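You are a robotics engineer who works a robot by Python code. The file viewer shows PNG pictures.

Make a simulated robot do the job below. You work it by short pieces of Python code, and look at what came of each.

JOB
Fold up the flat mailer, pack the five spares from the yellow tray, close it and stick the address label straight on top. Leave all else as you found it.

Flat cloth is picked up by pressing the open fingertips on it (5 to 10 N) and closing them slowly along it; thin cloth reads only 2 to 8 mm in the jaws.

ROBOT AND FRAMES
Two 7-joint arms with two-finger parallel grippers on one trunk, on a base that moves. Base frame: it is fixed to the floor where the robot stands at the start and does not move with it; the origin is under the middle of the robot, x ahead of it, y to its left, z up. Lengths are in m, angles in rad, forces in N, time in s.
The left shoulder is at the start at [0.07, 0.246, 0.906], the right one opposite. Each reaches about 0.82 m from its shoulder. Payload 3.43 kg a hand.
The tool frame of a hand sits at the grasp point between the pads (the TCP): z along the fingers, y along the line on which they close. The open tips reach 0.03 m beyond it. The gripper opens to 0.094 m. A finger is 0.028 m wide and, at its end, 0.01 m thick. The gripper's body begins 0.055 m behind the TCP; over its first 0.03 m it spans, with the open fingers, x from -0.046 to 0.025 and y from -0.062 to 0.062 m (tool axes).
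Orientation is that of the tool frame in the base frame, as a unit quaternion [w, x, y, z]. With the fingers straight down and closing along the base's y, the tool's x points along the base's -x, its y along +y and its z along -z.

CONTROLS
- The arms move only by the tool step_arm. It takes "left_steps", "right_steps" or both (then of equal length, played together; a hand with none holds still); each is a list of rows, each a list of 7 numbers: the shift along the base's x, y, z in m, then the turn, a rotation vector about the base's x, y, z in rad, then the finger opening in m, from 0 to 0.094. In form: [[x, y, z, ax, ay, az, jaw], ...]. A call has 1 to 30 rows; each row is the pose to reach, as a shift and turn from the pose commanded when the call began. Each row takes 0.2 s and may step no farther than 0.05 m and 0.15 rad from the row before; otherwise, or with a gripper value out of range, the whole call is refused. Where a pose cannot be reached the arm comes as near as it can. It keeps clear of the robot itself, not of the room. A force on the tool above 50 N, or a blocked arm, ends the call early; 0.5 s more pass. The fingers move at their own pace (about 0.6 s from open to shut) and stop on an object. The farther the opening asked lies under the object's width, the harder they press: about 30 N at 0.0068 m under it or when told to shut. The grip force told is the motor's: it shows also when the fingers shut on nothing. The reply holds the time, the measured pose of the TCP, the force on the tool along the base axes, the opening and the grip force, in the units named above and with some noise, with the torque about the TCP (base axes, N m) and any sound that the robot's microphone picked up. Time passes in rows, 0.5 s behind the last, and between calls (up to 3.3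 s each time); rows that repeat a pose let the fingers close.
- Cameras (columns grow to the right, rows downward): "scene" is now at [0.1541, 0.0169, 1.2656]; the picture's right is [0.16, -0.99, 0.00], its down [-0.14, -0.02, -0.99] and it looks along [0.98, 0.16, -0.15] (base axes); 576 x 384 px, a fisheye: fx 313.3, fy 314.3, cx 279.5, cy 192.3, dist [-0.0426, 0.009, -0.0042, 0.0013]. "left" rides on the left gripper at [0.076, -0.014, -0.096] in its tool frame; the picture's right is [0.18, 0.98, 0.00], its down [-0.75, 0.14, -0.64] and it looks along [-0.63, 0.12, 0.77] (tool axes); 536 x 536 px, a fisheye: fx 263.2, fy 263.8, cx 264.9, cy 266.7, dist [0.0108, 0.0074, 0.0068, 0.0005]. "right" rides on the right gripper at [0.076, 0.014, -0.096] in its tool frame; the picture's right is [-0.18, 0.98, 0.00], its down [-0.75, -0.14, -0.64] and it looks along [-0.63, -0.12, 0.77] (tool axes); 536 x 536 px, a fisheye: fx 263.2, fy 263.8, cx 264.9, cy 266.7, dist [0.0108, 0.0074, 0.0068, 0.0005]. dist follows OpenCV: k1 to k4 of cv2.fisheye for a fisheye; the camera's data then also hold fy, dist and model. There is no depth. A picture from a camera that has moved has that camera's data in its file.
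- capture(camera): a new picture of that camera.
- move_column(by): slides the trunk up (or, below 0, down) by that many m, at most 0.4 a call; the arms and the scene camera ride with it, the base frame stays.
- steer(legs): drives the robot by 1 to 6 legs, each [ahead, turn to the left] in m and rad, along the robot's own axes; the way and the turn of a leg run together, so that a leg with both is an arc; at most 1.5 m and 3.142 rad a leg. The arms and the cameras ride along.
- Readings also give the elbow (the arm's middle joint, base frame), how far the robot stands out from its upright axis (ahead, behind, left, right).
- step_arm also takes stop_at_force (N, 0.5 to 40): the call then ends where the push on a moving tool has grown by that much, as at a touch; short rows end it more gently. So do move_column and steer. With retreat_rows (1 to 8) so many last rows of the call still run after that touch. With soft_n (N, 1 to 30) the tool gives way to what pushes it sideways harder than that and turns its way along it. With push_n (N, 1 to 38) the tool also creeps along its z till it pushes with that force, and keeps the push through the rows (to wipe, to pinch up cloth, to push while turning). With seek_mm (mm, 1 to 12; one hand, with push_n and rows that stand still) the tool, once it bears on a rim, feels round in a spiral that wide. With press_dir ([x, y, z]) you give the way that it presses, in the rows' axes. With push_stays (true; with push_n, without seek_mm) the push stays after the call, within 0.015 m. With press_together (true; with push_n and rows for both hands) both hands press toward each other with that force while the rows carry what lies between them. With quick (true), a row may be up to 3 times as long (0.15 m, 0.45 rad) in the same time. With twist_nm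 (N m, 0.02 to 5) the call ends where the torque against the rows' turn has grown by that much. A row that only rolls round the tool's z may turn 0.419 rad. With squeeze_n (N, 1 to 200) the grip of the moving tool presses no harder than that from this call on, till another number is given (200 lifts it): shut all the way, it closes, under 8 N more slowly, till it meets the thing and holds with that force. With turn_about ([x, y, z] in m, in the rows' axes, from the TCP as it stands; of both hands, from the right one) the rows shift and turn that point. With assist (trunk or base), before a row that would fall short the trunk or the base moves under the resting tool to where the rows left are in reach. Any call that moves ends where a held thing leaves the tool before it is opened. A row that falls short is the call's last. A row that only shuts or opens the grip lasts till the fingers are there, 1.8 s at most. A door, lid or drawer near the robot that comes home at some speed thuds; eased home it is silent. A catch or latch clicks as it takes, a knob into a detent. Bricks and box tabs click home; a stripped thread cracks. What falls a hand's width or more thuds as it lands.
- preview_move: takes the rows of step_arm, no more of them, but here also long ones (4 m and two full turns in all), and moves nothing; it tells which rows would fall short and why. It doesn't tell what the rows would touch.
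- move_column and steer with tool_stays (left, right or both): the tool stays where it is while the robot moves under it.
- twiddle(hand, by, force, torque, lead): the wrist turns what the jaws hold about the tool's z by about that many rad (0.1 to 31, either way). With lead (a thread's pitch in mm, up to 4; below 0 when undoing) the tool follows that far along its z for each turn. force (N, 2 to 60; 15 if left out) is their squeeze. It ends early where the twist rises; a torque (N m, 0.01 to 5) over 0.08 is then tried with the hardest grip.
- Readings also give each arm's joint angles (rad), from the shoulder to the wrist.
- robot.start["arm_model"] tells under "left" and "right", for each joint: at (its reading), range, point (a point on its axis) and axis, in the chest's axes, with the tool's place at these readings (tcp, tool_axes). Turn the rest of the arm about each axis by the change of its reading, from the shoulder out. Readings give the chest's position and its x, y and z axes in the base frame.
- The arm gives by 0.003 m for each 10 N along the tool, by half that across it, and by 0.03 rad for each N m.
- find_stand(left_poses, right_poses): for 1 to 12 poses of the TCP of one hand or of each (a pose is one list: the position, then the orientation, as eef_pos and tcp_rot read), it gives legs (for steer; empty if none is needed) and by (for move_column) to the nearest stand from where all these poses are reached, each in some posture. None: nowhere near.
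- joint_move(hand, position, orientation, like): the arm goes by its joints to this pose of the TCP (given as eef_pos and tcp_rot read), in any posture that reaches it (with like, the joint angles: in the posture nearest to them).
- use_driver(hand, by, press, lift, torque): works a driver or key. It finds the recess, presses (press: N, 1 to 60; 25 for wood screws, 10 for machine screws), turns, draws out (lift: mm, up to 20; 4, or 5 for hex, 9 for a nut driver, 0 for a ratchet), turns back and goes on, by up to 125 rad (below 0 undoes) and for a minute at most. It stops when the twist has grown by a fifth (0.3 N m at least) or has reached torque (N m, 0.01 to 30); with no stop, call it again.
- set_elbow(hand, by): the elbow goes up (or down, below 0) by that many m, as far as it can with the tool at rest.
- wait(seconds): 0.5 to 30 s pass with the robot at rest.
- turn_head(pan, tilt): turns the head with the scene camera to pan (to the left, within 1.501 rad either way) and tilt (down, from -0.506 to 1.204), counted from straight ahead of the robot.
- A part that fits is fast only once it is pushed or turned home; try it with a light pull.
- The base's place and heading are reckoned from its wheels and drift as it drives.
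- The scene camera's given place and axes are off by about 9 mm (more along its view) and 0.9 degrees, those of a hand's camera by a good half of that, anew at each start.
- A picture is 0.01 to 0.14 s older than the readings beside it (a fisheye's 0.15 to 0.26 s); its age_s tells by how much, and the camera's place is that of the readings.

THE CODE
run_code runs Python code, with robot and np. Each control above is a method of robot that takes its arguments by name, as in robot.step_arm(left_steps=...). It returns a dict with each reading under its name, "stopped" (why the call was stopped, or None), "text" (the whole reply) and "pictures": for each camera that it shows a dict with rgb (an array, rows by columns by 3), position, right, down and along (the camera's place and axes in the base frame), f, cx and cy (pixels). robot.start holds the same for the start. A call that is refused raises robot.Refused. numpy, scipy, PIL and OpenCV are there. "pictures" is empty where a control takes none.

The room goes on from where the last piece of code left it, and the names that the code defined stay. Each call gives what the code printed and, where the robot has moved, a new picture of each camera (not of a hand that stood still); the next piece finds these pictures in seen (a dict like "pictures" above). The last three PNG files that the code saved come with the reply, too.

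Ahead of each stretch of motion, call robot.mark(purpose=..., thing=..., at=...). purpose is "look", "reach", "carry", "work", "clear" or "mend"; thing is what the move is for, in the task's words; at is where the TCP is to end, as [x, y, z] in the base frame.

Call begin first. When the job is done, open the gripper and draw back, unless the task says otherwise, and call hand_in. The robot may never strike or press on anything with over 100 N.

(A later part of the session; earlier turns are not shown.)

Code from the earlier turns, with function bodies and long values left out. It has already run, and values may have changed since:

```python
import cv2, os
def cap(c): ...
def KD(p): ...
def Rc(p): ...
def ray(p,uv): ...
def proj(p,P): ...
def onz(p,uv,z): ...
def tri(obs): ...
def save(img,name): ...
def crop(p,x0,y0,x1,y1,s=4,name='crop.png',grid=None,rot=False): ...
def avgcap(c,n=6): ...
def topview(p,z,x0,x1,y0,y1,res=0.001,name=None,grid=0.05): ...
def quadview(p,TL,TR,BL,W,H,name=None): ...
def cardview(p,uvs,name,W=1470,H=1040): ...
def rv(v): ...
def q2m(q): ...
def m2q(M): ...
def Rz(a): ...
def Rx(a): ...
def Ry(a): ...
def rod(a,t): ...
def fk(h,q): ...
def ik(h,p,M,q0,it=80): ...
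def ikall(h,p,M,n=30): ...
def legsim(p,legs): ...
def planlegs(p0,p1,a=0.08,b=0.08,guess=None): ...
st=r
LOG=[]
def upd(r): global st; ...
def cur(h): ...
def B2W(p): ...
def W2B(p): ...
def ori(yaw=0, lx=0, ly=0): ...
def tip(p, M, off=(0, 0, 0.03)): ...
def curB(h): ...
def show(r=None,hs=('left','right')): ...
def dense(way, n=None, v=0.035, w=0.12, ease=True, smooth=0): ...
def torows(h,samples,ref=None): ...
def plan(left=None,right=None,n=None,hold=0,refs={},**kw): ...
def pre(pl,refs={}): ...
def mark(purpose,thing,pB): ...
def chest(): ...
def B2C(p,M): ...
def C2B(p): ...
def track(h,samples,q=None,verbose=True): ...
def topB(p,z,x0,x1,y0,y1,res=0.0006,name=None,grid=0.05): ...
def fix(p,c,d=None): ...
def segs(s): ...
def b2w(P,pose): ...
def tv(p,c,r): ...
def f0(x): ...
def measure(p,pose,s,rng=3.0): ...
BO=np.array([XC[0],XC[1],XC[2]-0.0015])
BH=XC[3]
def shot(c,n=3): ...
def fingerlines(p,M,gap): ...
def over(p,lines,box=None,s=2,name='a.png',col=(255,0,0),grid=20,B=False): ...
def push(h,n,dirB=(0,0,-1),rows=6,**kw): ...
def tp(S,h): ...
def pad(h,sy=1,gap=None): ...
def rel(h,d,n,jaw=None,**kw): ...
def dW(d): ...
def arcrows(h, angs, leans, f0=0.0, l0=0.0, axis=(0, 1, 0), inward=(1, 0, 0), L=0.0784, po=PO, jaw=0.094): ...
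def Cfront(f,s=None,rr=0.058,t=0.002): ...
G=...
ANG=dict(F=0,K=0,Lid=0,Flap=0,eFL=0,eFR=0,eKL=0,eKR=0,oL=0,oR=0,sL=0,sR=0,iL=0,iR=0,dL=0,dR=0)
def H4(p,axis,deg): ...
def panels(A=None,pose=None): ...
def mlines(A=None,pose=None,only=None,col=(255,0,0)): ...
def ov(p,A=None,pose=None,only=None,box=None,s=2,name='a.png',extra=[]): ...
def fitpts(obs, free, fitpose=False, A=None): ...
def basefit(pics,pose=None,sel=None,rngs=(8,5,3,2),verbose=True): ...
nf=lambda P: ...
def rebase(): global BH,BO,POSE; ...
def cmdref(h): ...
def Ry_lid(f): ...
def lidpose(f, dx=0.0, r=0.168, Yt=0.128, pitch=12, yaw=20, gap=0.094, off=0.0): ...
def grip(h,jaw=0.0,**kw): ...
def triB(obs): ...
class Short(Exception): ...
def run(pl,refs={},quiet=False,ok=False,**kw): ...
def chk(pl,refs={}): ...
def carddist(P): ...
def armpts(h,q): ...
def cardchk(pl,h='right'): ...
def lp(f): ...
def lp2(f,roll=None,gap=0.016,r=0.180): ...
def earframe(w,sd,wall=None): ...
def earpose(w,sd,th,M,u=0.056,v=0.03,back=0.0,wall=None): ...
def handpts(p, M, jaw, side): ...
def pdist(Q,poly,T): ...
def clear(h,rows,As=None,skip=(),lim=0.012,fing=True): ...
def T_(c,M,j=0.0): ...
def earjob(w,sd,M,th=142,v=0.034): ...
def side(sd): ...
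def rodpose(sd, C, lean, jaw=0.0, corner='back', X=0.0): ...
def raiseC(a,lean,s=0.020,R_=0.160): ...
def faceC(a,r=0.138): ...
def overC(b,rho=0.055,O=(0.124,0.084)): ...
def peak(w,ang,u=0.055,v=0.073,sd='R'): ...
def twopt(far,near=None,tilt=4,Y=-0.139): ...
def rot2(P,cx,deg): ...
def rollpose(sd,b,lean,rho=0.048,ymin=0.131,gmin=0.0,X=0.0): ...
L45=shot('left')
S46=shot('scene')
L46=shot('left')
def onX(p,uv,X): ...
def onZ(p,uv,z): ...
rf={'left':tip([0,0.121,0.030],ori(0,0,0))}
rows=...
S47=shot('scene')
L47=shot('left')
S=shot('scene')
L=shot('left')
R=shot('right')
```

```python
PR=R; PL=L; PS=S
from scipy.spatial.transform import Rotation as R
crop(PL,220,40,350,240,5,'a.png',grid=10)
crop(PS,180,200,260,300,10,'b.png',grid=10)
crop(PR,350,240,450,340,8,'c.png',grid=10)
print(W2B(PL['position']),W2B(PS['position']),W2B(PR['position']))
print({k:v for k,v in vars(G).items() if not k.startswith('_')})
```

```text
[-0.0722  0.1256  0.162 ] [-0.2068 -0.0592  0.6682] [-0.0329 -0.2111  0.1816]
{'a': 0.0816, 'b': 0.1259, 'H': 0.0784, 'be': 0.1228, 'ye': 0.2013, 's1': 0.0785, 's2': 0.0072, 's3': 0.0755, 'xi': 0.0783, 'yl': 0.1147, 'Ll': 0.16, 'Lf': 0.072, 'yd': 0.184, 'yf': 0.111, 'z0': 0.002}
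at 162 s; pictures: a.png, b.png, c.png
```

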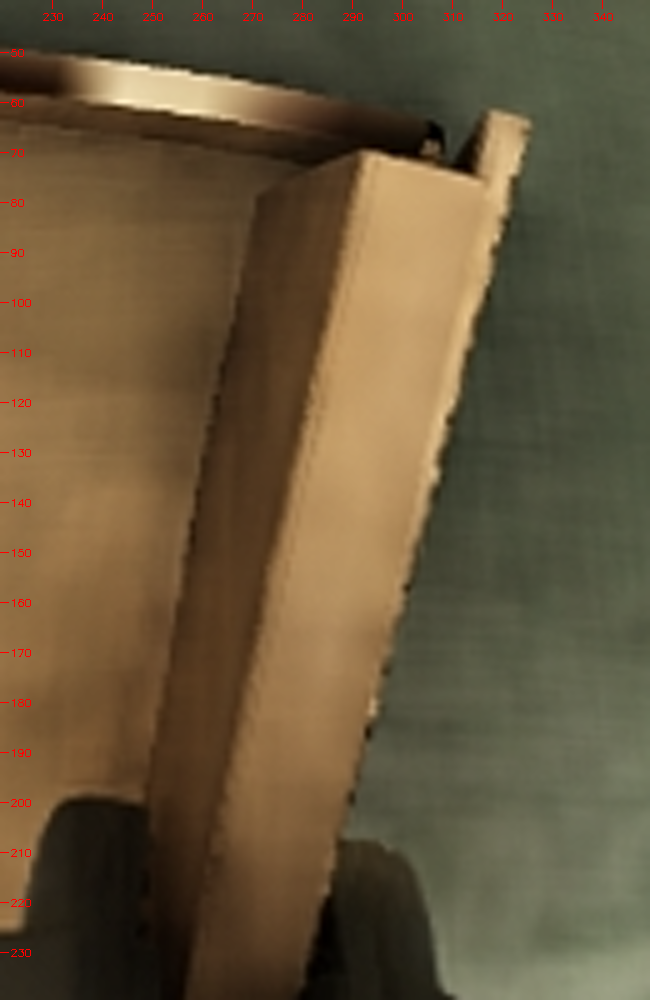

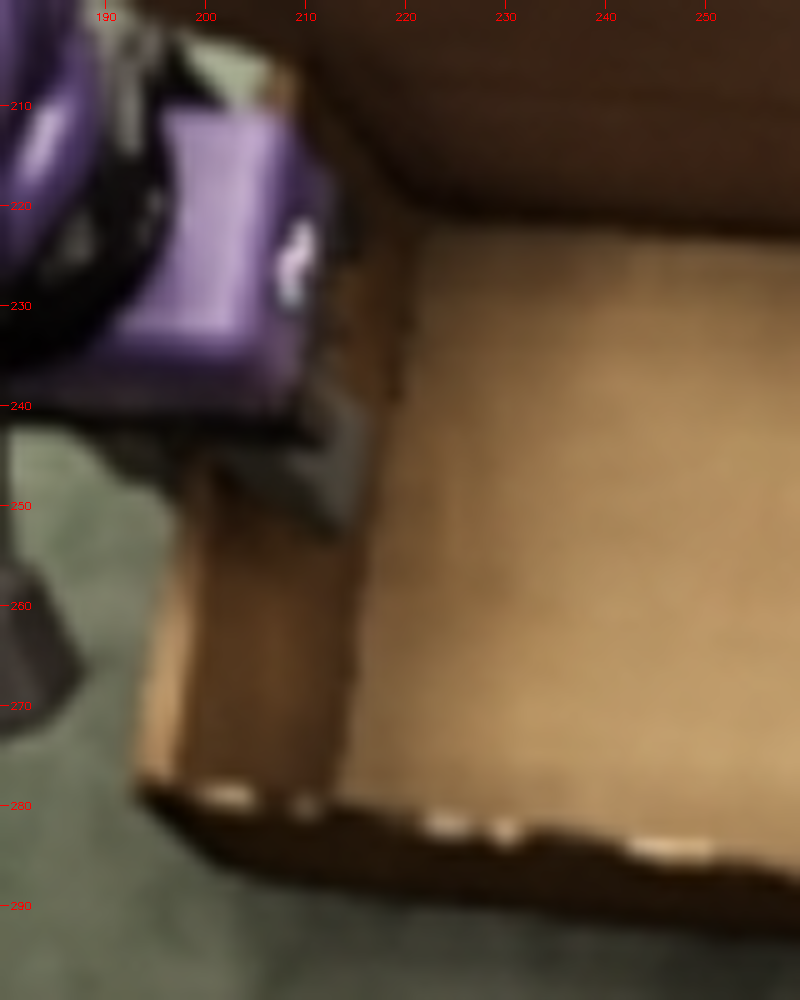

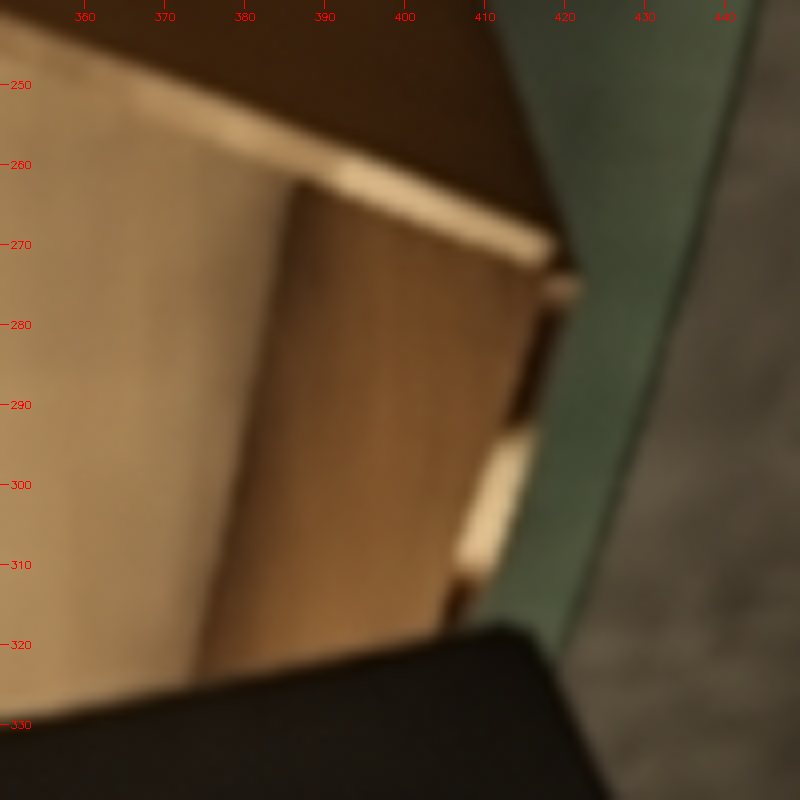

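```python
for uv,z in [((271,79),0.006),((260,130),0.006),((249,190),0.006),((291,70),0.083),((262,210),0.083),((317,75),0.083),((287,205),0.083),((317,62),0.081),((326,64),0.081),((307,65),0.08),((14,99),0.003),((20,134),0.003),((31,186),0.003),((39,214),0.003),((41,231),0.003),((200,272),0.003)]:
    print(uv,z,onZ(PL,uv,z))
for uv,z in [((213,278),0.005),((216,255),0.005),((221,222),0.005)]:
    print(uv,z,onZ(PS,uv,z))
print(pad('left',1),pad('left',-1))
for r in LOG[-8:]:
    p=W2B(r['left_eef_pos']);M=Rz(-BH)@q2m(r['left_tcp_rot']);print(r['clock'],(p+M[:,2]*.03).round(4),np.degrees(np.arcsin(-M[1,2])).round(1),r['left_finger_gap'],r['left_gripper_force'],(Rz(-BH)@r['left_contact_force']).round(1),(Rz(-BH)@r['left_moment']).round(2))
```

```text
(271, 79) 0.006 [-0.0742  0.1066  0.006 ]
(260, 130) 0.006 [-0.0435  0.1061  0.006 ]
(249, 190) 0.006 [-0.0039  0.106   0.006 ]
(291, 70) 0.083 [-0.0769  0.1208  0.083 ]
(262, 210) 0.083 [-0.0315  0.1212  0.083 ]
(317, 75) 0.083 [-0.0772  0.128   0.083 ]
(287, 205) 0.083 [-0.0354  0.1289  0.083 ]
(317, 62) 0.081 [-0.0811  0.1272  0.081 ]
(326, 64) 0.081 [-0.0812  0.1297  0.081 ]
(307, 65) 0.08 [-0.0796  0.1247  0.08  ]
(14, 99) 0.003 [-0.0585 -0.1144  0.003 ]
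(20, 134) 0.003 [-0.0264 -0.1132  0.003 ]
(31, 186) 0.003 [ 0.0263 -0.1131  0.003 ]
(39, 214) 0.003 [ 0.0583 -0.1124  0.003 ]
(41, 231) 0.003 [ 0.0809 -0.1188  0.003 ]
(200, 272) 0.003 [0.079  0.0754 0.003 ]
(213, 278) 0.005 [-0.059   0.1062  0.005 ]
(216, 255) 0.005 [-0.0049  0.1074  0.005 ]
(221, 222) 0.005 [0.0771 0.1086 0.005 ]
[0.0007 0.127  0.0351] [0.0007 0.1104 0.0375]
147.5 [-0.0003  0.137   0.0923] 30.5 0.0854 0.2 [-0.1  0.7  3.2] [-0.25 -0.01 -0.03]
149.5 [-0.0004  0.1374  0.0928] 30.6 0.0849 0.1 [0.5 1.5 1.5] [-0.11 -0.02  0.  ]
151.9 [-0.0018  0.1369  0.092 ] 30.6 0.0846 0.0 [-0.9  2.6  2.2] [-0.09  0.    0.02]
154.0 [-0.0021  0.137   0.0921] 30.6 0.0849 0.0 [0.2 3.1 1.9] [-0.09 -0.03  0.  ]
156.0 [-0.002   0.1366  0.0921] 30.6 0.0849 0.1 [0.1 1.9 0.9] [-0.1   0.03 -0.02]
158.5 [0.0011 0.1104 0.0392] 12.1 0.0401 1.4 [-0.6 -1.5  2.9] [-0.13  0.03 -0.03]
160.3 [0.0005 0.1138 0.0353] 2.3 0.0227 30.4 [ 1.6 -9.2 13.4] [-1.44 -0.01  0.06]
161.6 [0.0007 0.1187 0.0363] 8.3 0.0168 27.0 [ 1.3 -4.7  2.2] [ 0.69 -0.15 -0.01]
at 162 s; pictures: none, as the robot has not moved
```

```python
ANG.update(oL=89,sL=80,iL=90)
ref={'left':tip((0,0.119,0.037),ori(0,0,10))}
rows=[T_((0,0.1175,0.037),ori(0,0,8),0.023),T_((0,0.1160,0.030),ori(0,0,5),0.027),T_((0,0.1150,0.020),ori(0,0,2),0.029),T_((0,0.1150,0.014),ori(0,0,0),0.029),
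      T_((0,0.1165,0.014),ori(0,0,0.5),0.023),T_((0,0.1185,0.0143),ori(0,0,1.5),0.017),T_((0,0.1200,0.0146),ori(0,0,2.5),0.011),T_((0,0.1210,0.015),ori(0,0,3),0.005),T_((0,0.1215,0.015),ori(0,0,3),0.0)]
clear('left',rows,skip=('oL','sL','iL','eFL','eKL'),lim=0.008)
chk({'left':rows},ref)
mark('work','left inner wall of the mailer',rows[-1][0])
r=run({'left':rows},ref)
show(r,('right',))
```

```text
t 163.8 stopped: None
left tcp [0.0007 0.1213 0.0489] tip [0.0008 0.1197 0.0189] z [ 0.005 -0.054 -0.999] y [ 0.004  0.999 -0.054] F [ 0.9 -5.6 10.2] M [-0.23  0.09  0.07] gap 0.0167 27.4
    q [1.33, 1.112, 1.206, 2.288, -1.651, -1.384, 1.689] elb [-0.105  0.426  0.361]
  >> left joints allow a turn about the tool's z of: [4.712, -1.222]
t 163.8 stopped: None
right tcp [ 0.0023 -0.1348  0.0951] tip [ 0.0089 -0.1348  0.0658] z [ 0.22  -0.002 -0.976] y [-0.975 -0.035 -0.219] F [ 0.2  1.7 13.1] M [-0.02 -0.07  0.  ] gap 0.0214 1.6
    q [2.098, 0.161, 0.73, 2.274, -1.634, -0.908, 0.719] elb [-0.006 -0.346  0.538]
  >> left joints allow a turn about the tool's z of: [4.712, -1.222]
at 164 s; pictures: scene, left
```

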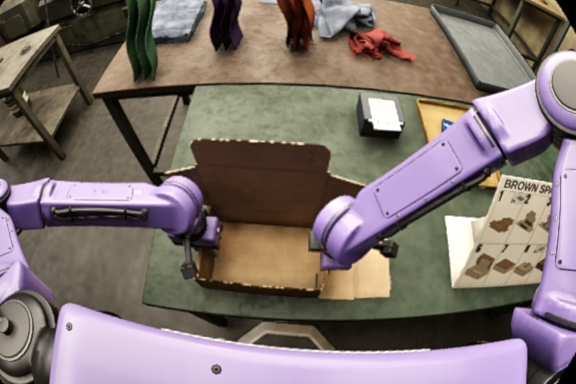

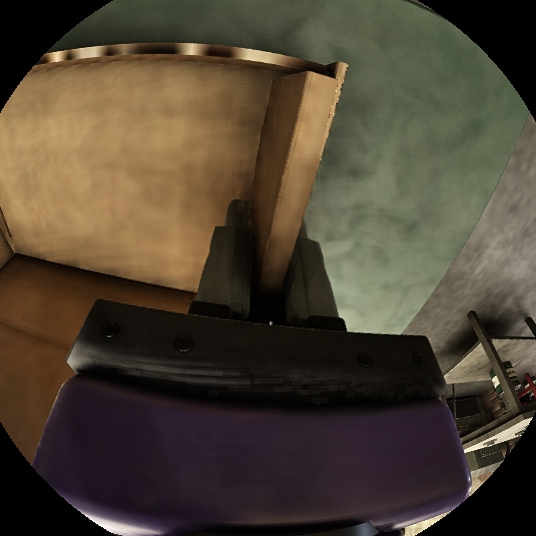

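```python
PL=fix(seen['left'],'left')
crop(PL,220,40,370,260,4,'a.png',grid=10)
ref={'left':tip((0,0.1215,0.015),ori(0,0,3))}
rows=[T_((0,0.1212,0.0175),ori(0,0,3.5),0.0),T_((0,0.1210,0.0200),ori(0,0,4),0.0),T_((0,0.1212,0.0210),ori(0,0,4),0.0)]
r=run({'left':rows},ref)
```

```text
t 165.1 stopped: None
left tcp [-0.0002  0.1228  0.051 ] tip [-0.0002  0.1211  0.021 ] z [ 0.002 -0.058 -0.998] y [ 0.003  0.998 -0.058] F [-0.3 -3.9 -1.3] M [ 0.18 -0.05  0.08] gap 0.0153 22.9
    q [1.337, 1.124, 1.204, 2.297, -1.642, -1.382, 1.681] elb [-0.111  0.425  0.368]
  >> left joints allow a turn about the tool's z of: [4.538, -1.222]
at 165 s; pictures: scene, a.png
```

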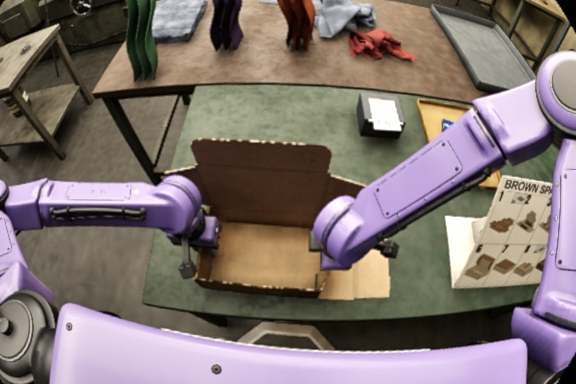

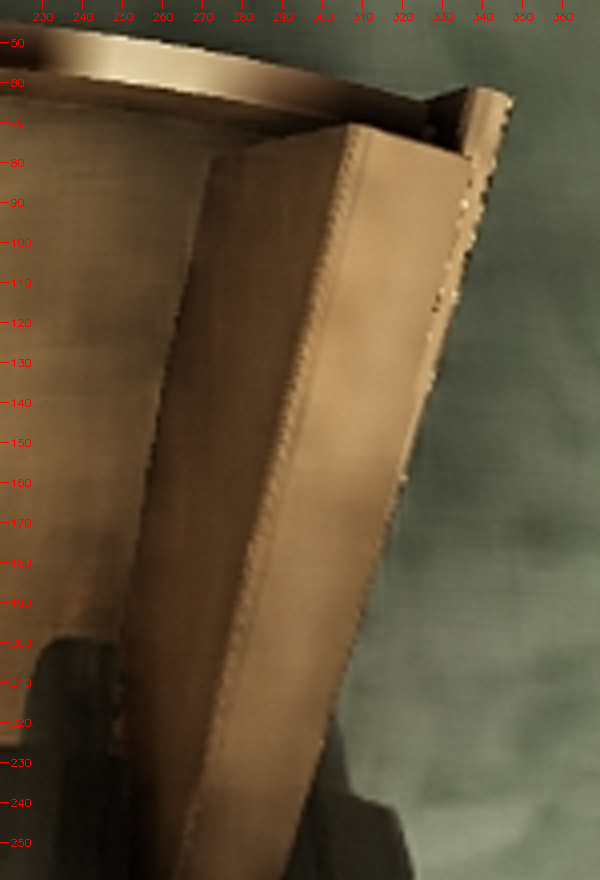

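```python
PL=shot('left');PS=shot('scene')
crop(PL,220,40,370,260,4,'a.png',grid=10)
crop(PS,180,200,260,300,10,'b.png',grid=10)
crop(PL,0,0,536,536,2,'c.png',grid=40)
print(pad('left',1),pad('left',-1))
```

```text
[-0.0002  0.1287  0.0206] [-0.0002  0.1134  0.0215]
at 165 s; pictures: a.png, b.png, c.png
```

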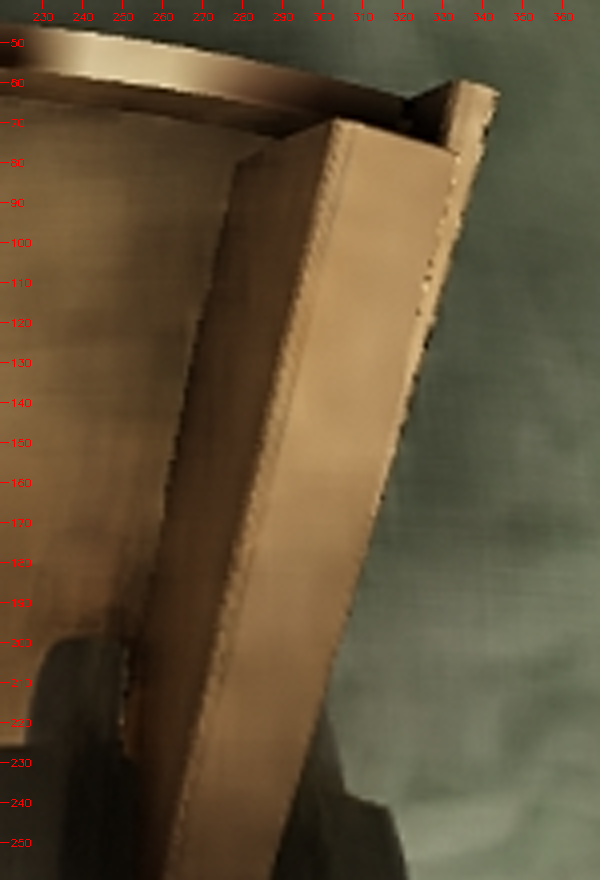

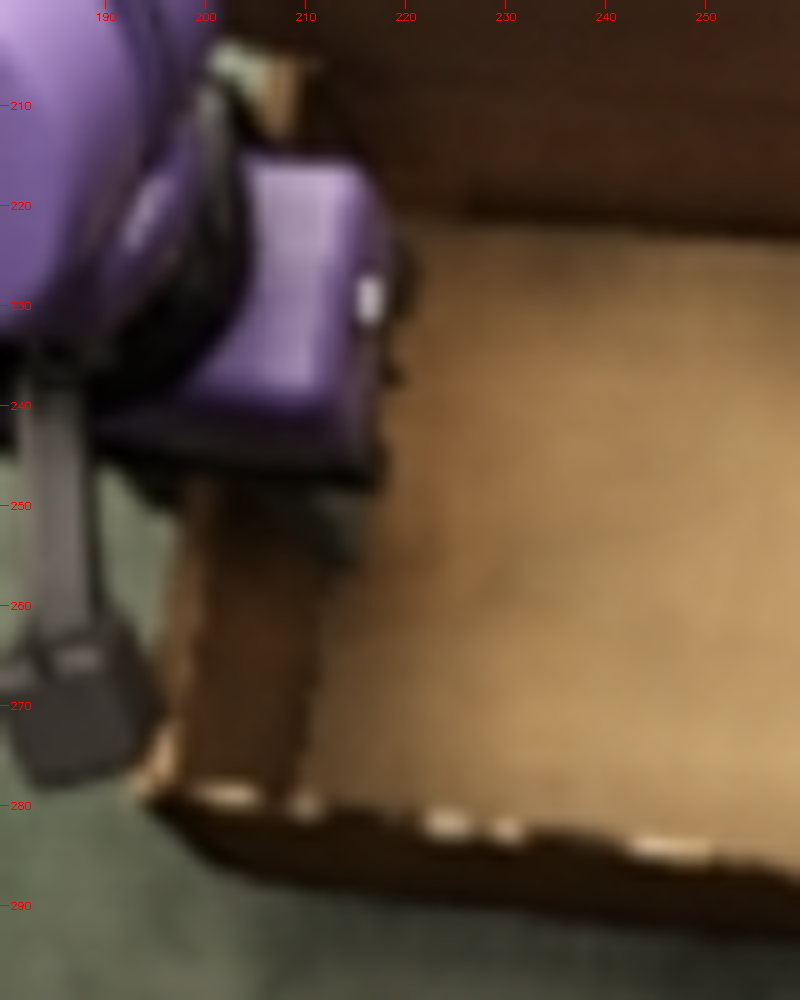

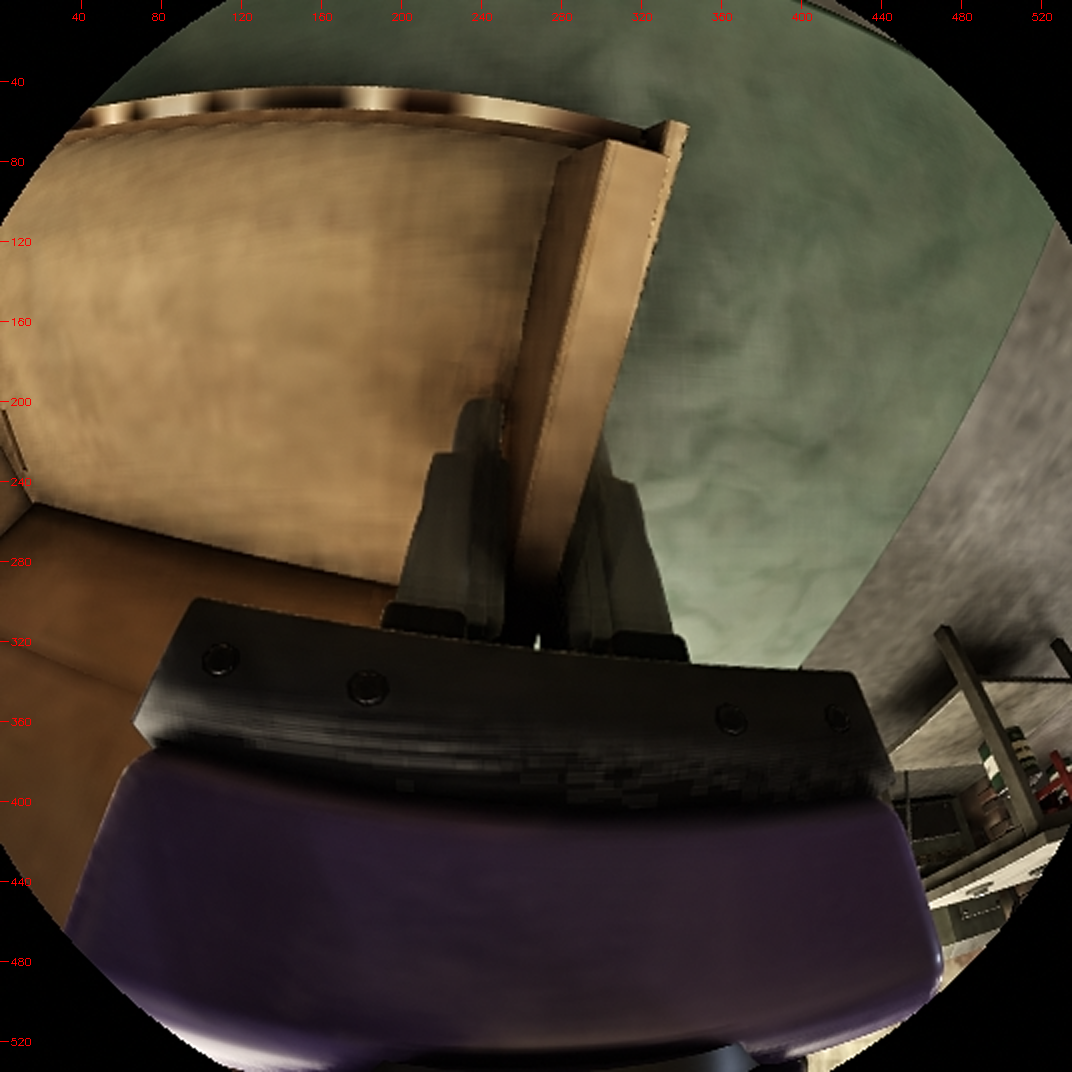

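```python
for uv,z in [((278,81),0.006),((268,125),0.006),((259,170),0.006),((303,69),0.085),((262,250),0.085),((334,77),0.083),((290,240),0.083),((334,60),0.081),((344,62),0.081),((2,205),0.003),((13,235),0.003),((17,251),0.003),((198,292),0.003)]:
    print(uv,z,onZ(PL,uv,z))
for uv,z in [((209.5,278),0.005),((211.5,260),0.005),((218,222),0.005)]:
    print(uv,z,onZ(PS,uv,z))
ls=[((-0.06,0.12,0.003),(-0.027,0.12,0.003)),((0.06,0.12,0.003),(0.027,0.12,0.003)),((-0.06,-0.12,0.003),(-0.027,-0.12,0.003)),((0.06,-0.12,0.003),(0.027,-0.12,0.003))]
over(PS,ls,(170,190,350,310),6,'a.png',B=True)
print(st['text'])
```

```text
(278, 81) 0.006 [-0.0747  0.1158  0.006 ]
(268, 125) 0.006 [-0.0514  0.1155  0.006 ]
(259, 170) 0.006 [-0.0261  0.1154  0.006 ]
(303, 69) 0.085 [-0.0776  0.121   0.085 ]
(262, 250) 0.085 [-0.0306  0.1213  0.085 ]
(334, 77) 0.083 [-0.0778  0.128   0.083 ]
(290, 240) 0.083 [-0.0342  0.1284  0.083 ]
(334, 60) 0.081 [-0.0817  0.1274  0.081 ]
(344, 62) 0.081 [-0.082   0.1296  0.081 ]
(2, 205) 0.003 [ 0.0262 -0.1098  0.003 ]
(13, 235) 0.003 [ 0.0588 -0.1097  0.003 ]
(17, 251) 0.003 [ 0.0791 -0.1144  0.003 ]
(198, 292) 0.003 [0.0795 0.0847 0.003 ]
(209.5, 278) 0.005 [-0.0599  0.1144  0.005 ]
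(211.5, 260) 0.005 [-0.0178  0.1163  0.005 ]
(218, 222) 0.005 [0.0764 0.1161 0.005 ]
clock: 165.1
left_eef_pos: [0.69, 0.4247, 0.8516]
left_tcp_rot: [-0.002, 0.098, 0.995, -0.029]
left_contact_force: [-1.0, -3.8, -1.3]
left_moment: [0.17, -0.08, 0.08]
left_finger_gap: 0.0153
left_gripper_force: 22.9
left_joint angles: [1.337, 1.124, 1.204, 2.297, -1.642, -1.382, 1.681]
left_elbow: [0.639, 0.7421, 1.1686]
right_eef_pos: [0.6434, 0.1715, 0.8954]
right_tcp_rot: [0.067, -0.646, 0.756, -0.087]
right_contact_force: [-1.1, 0.2, 12.7]
right_still pressing with: 14
right_moment: [-0.09, -0.13, 0.01]
right_finger_gap: 0.0215
right_gripper_force: 0.9
right_joint angles: [2.098, 0.161, 0.728, 2.274, -1.635, -0.908, 0.721]
right_elbow: [0.5947, -0.0341, 1.3382]
left joints allow a turn about the tool's z of: [4.538, -1.222]
trunk travel left (down, up): [-0.79, 0.05]
robot x, y, heading: [0.329, 0.3035, -0.213]
stands out: [0.396, 0.272, 0.564, 0.35]
chest position: [0.3276, 0.3021, 1.212]
chest axes: [[0.9778, -0.2093, 0.0008], [0.2093, 0.9778, 0.0005], [-0.0009, -0.0003, 1.0]]
head pan, tilt: [0.098, 1.049]
at 165 s; pictures: a.png
```

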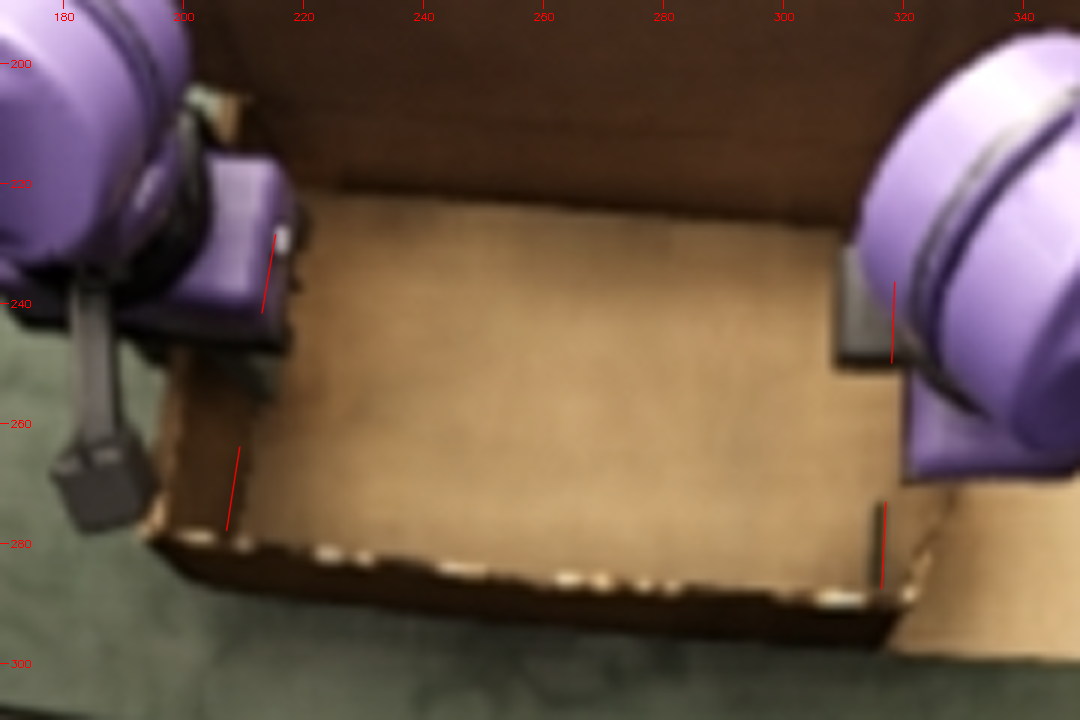

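```python
ref={'left':tip((0,0.1212,0.021),ori(0,0,4))}
rows=[T_((0,0.1220,0.0212),ori(0,0,6),0.0),T_((0,0.1228,0.0214),ori(0,0,8),0.0),T_((0,0.1232,0.0214),ori(0,0,9),0.0)]
r=run({'left':rows},ref)
PL=shot('left');crop(PL,220,40,370,260,4,'a.png',grid=10)
```

```text
t 166.1 stopped: None
left tcp [-0.0002  0.1285  0.0484] tip [-0.0003  0.1255  0.0185] z [-0.    -0.102 -0.995] y [ 0.006  0.995 -0.102] F [ 0.4 -4.9 -5.9] M [ 1.51 -0.32  0.03] gap 0.0164 26.7
    q [1.33, 1.173, 1.204, 2.297, -1.653, -1.312, 1.599] elb [-0.12   0.428  0.369]
  >> left joints allow a turn about the tool's z of: [4.538, -1.396]
at 166 s; pictures: scene, left, a.png
```

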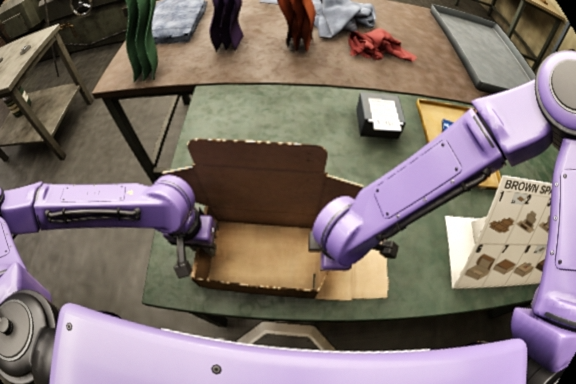

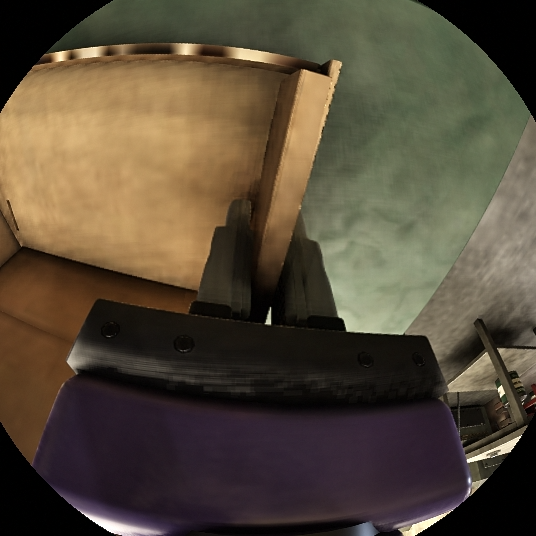

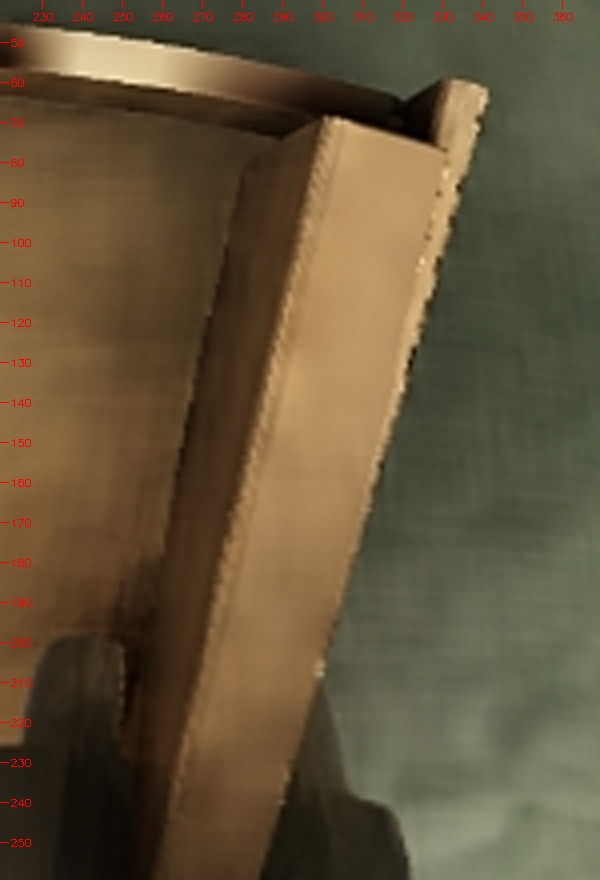

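```python
for uv,z in [((281,80),0.006),((270,125),0.006),((261,175),0.006),((301,68),0.085),((259,250),0.085),((331,76),0.083),((286,240),0.083),((331,60),0.081),((341,62),0.081),((8,200),0.003),((19,231),0.003),((22,246),0.003)]:
    print(uv,z,onZ(PL,uv,z))
print(pad('left',1),pad('left',-1))
PS=shot('scene');over(PS,ls,(170,190,350,310),6,'a.png',B=True)
show()
```

```text
(281, 80) 0.006 [-0.0743  0.1213  0.006 ]
(270, 125) 0.006 [-0.0503  0.1205  0.006 ]
(261, 175) 0.006 [-0.0221  0.121   0.006 ]
(301, 68) 0.085 [-0.0766  0.1284  0.085 ]
(259, 250) 0.085 [-0.0293  0.1281  0.085 ]
(331, 76) 0.083 [-0.0766  0.135   0.083 ]
(286, 240) 0.083 [-0.0331  0.1348  0.083 ]
(331, 60) 0.081 [-0.0803  0.1343  0.081 ]
(341, 62) 0.081 [-0.0805  0.1365  0.081 ]
(8, 200) 0.003 [ 0.0277 -0.1104  0.003 ]
(19, 231) 0.003 [ 0.0624 -0.1099  0.003 ]
(22, 246) 0.003 [ 0.0822 -0.1157  0.003 ]
[-0.0002  0.1336  0.0177] [-0.0003  0.1173  0.0194]
t 166.1 stopped: None
left tcp [-0.0002  0.1285  0.0484] tip [-0.0003  0.1255  0.0185] z [-0.    -0.102 -0.995] y [ 0.006  0.995 -0.102] F [ 0.4 -4.9 -5.9] M [ 1.51 -0.32  0.03] gap 0.0164 26.7
    q [1.33, 1.173, 1.204, 2.297, -1.653, -1.312, 1.599] elb [-0.12   0.428  0.369]
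right tcp [ 0.0009 -0.1339  0.0929] tip [ 0.0075 -0.134   0.0636] z [ 0.221 -0.003 -0.975] y [-0.975 -0.035 -0.221] F [ 1.9  0.6 11.9] M [ 0.   -0.32  0.06] gap 0.0213 1.5
    q [2.096, 0.159, 0.728, 2.276, -1.644, -0.909, 0.73] elb [-0.005 -0.345  0.536]
  >> left joints allow a turn about the tool's z of: [4.538, -1.396]
at 166 s; pictures: a.png
```

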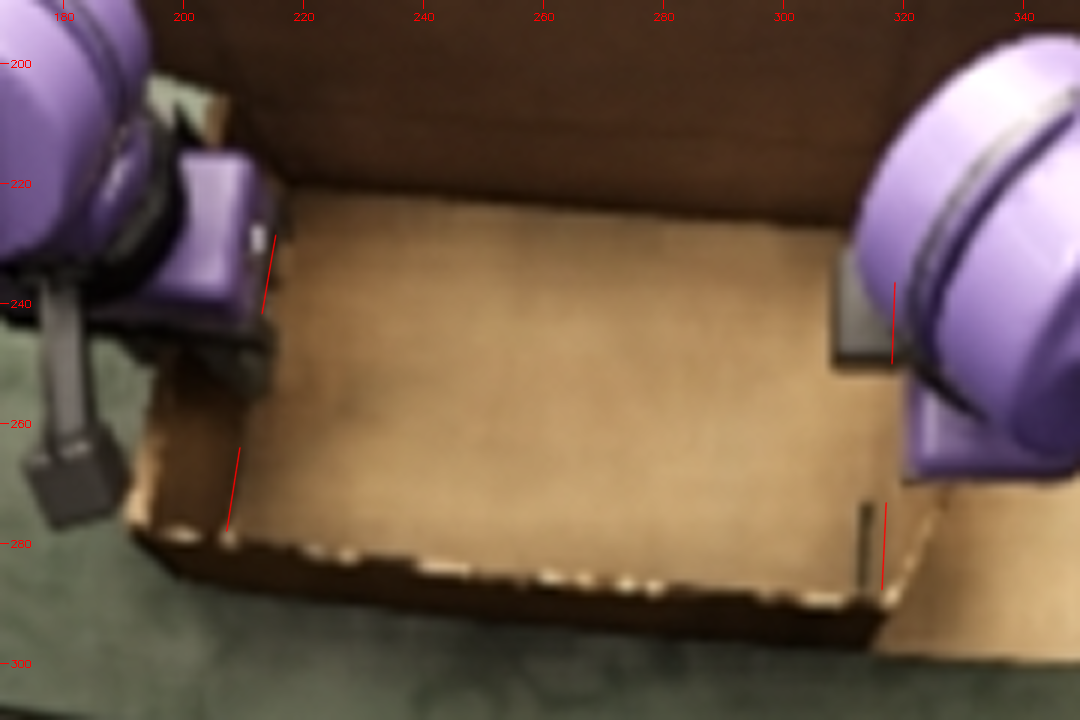

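```python
ref={'left':tip((0,0.1232,0.0214),ori(0,0,9))}
rows=[T_((0,0.1250,0.0205),ori(0,0,6),0.0),T_((0,0.1270,0.0195),ori(0,0,3),0.0),T_((0,0.1280,0.0190),ori(0,0,1),0.0),T_((0,0.1283,0.0188),ori(0,0,0),0.0)]
r=run({'left':rows},ref)
PL=shot('left');crop(PL,220,40,370,260,4,'a.png',grid=10)
```

```text
t 167.1 stopped: None
left tcp [0.0012 0.1293 0.0499] tip [0.0012 0.129  0.0199] z [-0.001 -0.01  -1.   ] y [ 0.001  1.    -0.01 ] F [-1.2 -0.1  1.4] M [-0.31 -0.02 -0.02] gap 0.0145 21.8
    q [1.361, 1.103, 1.182, 2.29, -1.628, -1.431, 1.714] elb [-0.103  0.423  0.369]
  >> left joints allow a turn about the tool's z of: [4.712, -1.222]
at 167 s; pictures: scene, left, a.png
```

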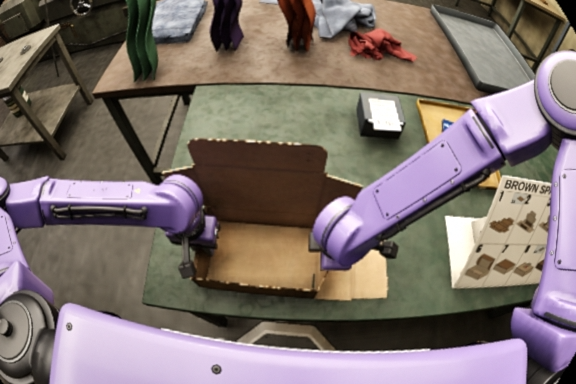

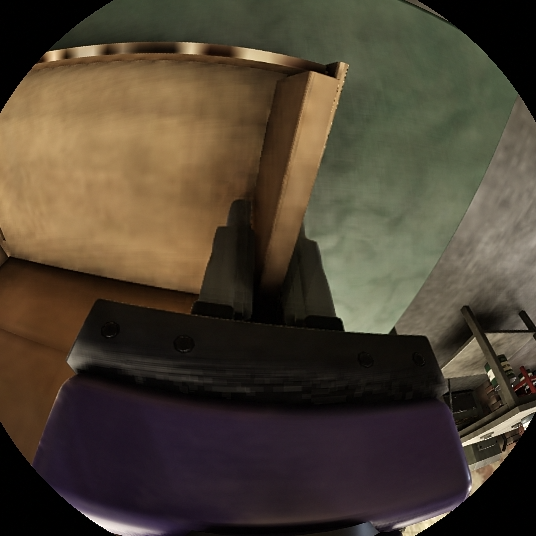

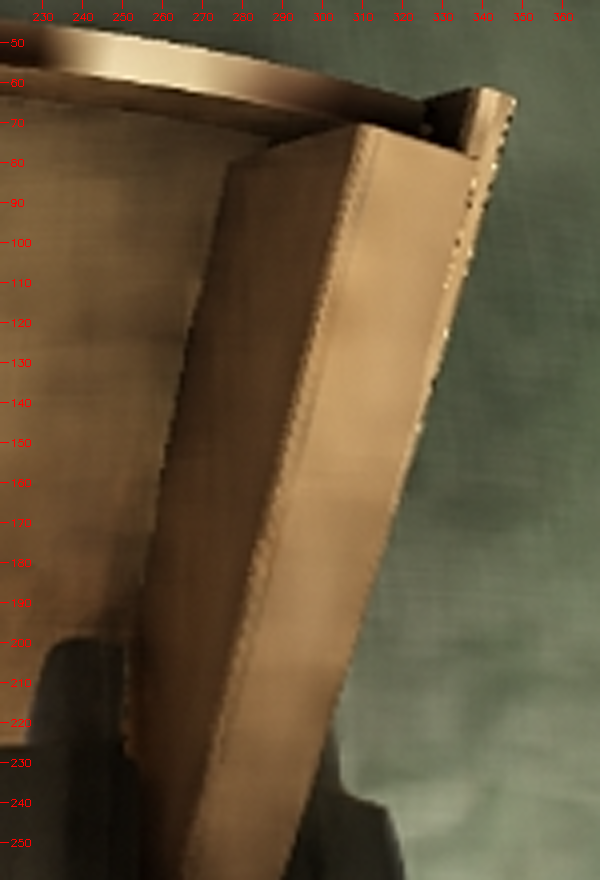

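```python
def edges(p,rowsy,x0,x1,thr=6):
    g=cv2.GaussianBlur(p['rgb'].astype(float).mean(2),(0,0),0.7)
    for y in rowsy:
        d=np.gradient(g[y-1:y+2].mean(0))
        out=[]
        for x in range(x0,x1):
            a=abs(d)
            if a[x]>thr and a[x]>=a[x-1] and a[x]>a[x+1]:
                out.append(round(x+0.5*(a[x-1]-a[x+1])/(a[x-1]-2*a[x]+a[x+1]),1)*np.sign(d[x]))
        print(y,out)
edges(PL,[85,100,120,140,160,180,200],240,360,3)
for uv,z in [((276,82),0.006),((266,125),0.006),((257.5,175),0.006),((309,70),0.083),((266,250),0.083),((338,79),0.083),((295,240),0.083),((339,61),0.081),((349,64),0.081)]:
    print(uv,z,onZ(PL,uv,z))
print(pad('left',1),pad('left',-1),W2B(PL['position']))
crop(PL,260,45,360,105,10,'a.png',grid=10)
```

```text
85 [np.float64(-275.1), np.float64(306.4), np.float64(312.4), np.float64(337.0), np.float64(-342.0)]
100 [np.float64(-272.2), np.float64(303.3), np.float64(334.8), np.float64(-338.0)]
120 [np.float64(-267.4), np.float64(298.4), np.float64(303.8), np.float64(328.6), np.float64(-332.2)]
140 [np.float64(-263.1), np.float64(293.6), np.float64(298.7), np.float64(-326.3)]
160 [np.float64(-251.5), np.float64(-259.2), np.float64(289.1), np.float64(292.7), np.float64(-320.4)]
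180 [np.float64(-246.6), np.float64(-255.8), np.float64(282.9), np.float64(288.7), np.float64(-314.2)]
200 [np.float64(-252.4), np.float64(256.6), np.float64(278.8), np.float64(283.2), np.float64(-308.0), np.float64(354.7)]
(276, 82) 0.006 [-0.0733  0.1231  0.006 ]
(266, 125) 0.006 [-0.0507  0.1225  0.006 ]
(257.5, 175) 0.006 [-0.0228  0.1231  0.006 ]
(309, 70) 0.083 [-0.0768  0.1267  0.083 ]
(266, 250) 0.083 [-0.0293  0.1266  0.083 ]
(338, 79) 0.083 [-0.0766  0.1331  0.083 ]
(295, 240) 0.083 [-0.0341  0.1338  0.083 ]
(339, 61) 0.081 [-0.0808  0.1328  0.081 ]
(349, 64) 0.081 [-0.0809  0.1351  0.081 ]
[0.0012 0.1363 0.0198] [0.0012 0.1218 0.02  ] [-0.0721  0.1186  0.1429]
at 167 s; pictures: a.png
```

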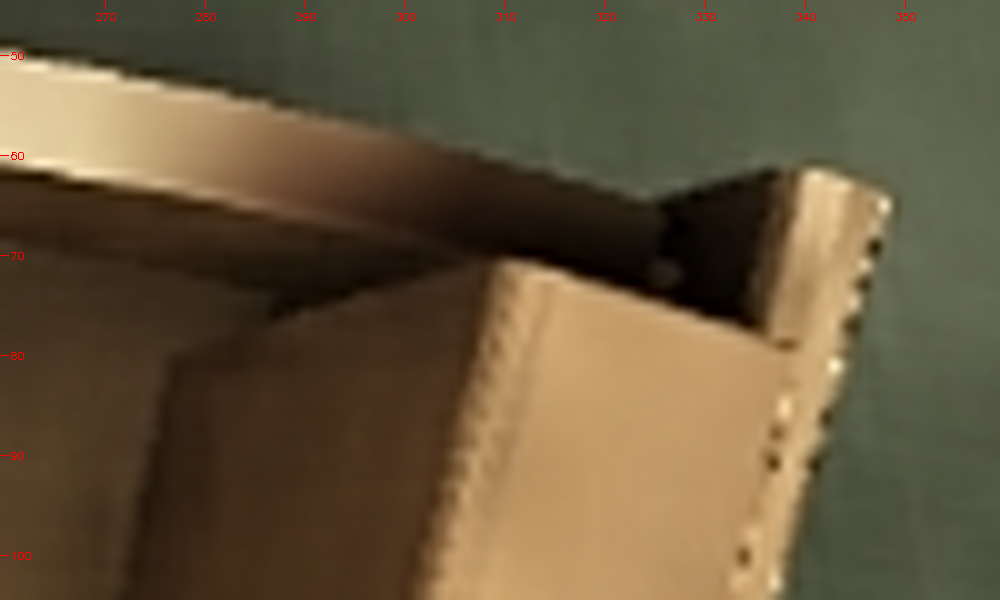

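```python
ref={'left':tip((0,0.1283,0.0188),ori(0,0,0))}
rows=[T_((0,0.1285,z),ori(0,0,0),0.0) for z in (0.017,0.014,0.011,0.008,0.006)]
r=run({'left':rows},ref,squeeze_n=15)
PL=shot('left');crop(PL,220,40,370,260,4,'a.png',grid=10)
```

```text
t 168.7 stopped: None
left tcp [0.0008 0.1294 0.0425] tip [0.0011 0.1293 0.0125] z [ 0.009 -0.005 -1.   ] y [ 0.005  1.    -0.005] F [ 0.7  4.2 18.3] M [-0.22  0.02  0.01] gap 0.0152 14.1
    q [1.351, 1.093, 1.169, 2.278, -1.662, -1.414, 1.717] elb [-0.103  0.418  0.366]
  >> left joints allow a turn about the tool's z of: [4.712, -1.222]
at 169 s; pictures: scene, left, a.png
```

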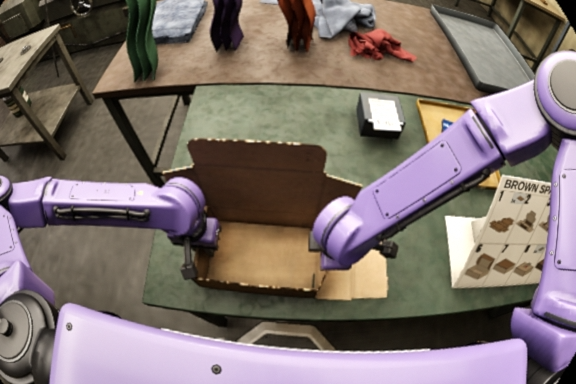

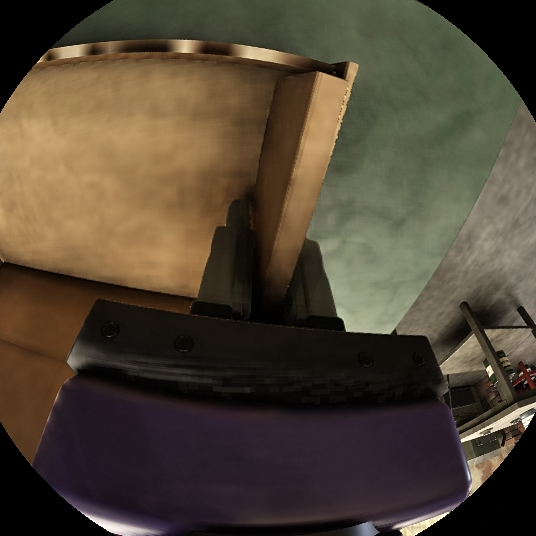

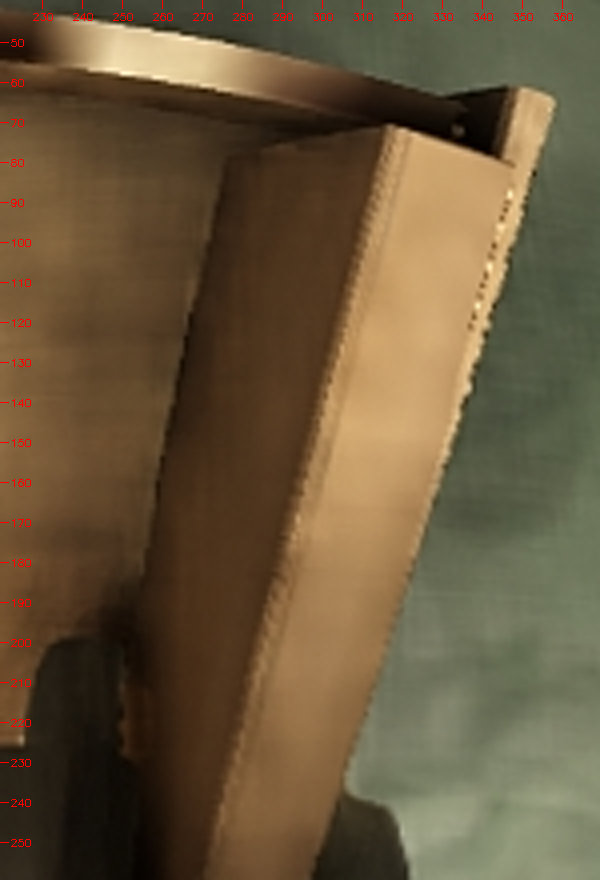

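```python
PLa=PL
ref={'left':tip((0,0.1285,0.006),ori(0,0,0))}
rows=[T_((0,0.1295,0.010),ori(0,0,-1),0.0),T_((0,0.1310,0.0115),ori(0,0,-2.5),0.0),T_((0,0.1325,0.0112),ori(0,0,-4),0.0),T_((0,0.1335,0.0108),ori(0,0,-5.5),0.0)]
r=run({'left':rows},ref,squeeze_n=200)
PL=shot('left');crop(PL,220,40,370,260,4,'a.png',grid=10)
```

```text
t 169.8 stopped: None
left tcp [0.0004 0.1311 0.0432] tip [0.0006 0.1327 0.0132] z [ 0.009  0.055 -0.998] y [0.005 0.998 0.055] F [-0.3  1.8  6.1] M [-1.38 -0.14  0.01] gap 0.0145 30.0
    q [1.351, 1.058, 1.175, 2.276, -1.641, -1.501, 1.785] elb [-0.093  0.413  0.363]
  >> left joints allow a turn about the tool's z of: [4.712, -1.047]
at 170 s; pictures: scene, left, a.png
```

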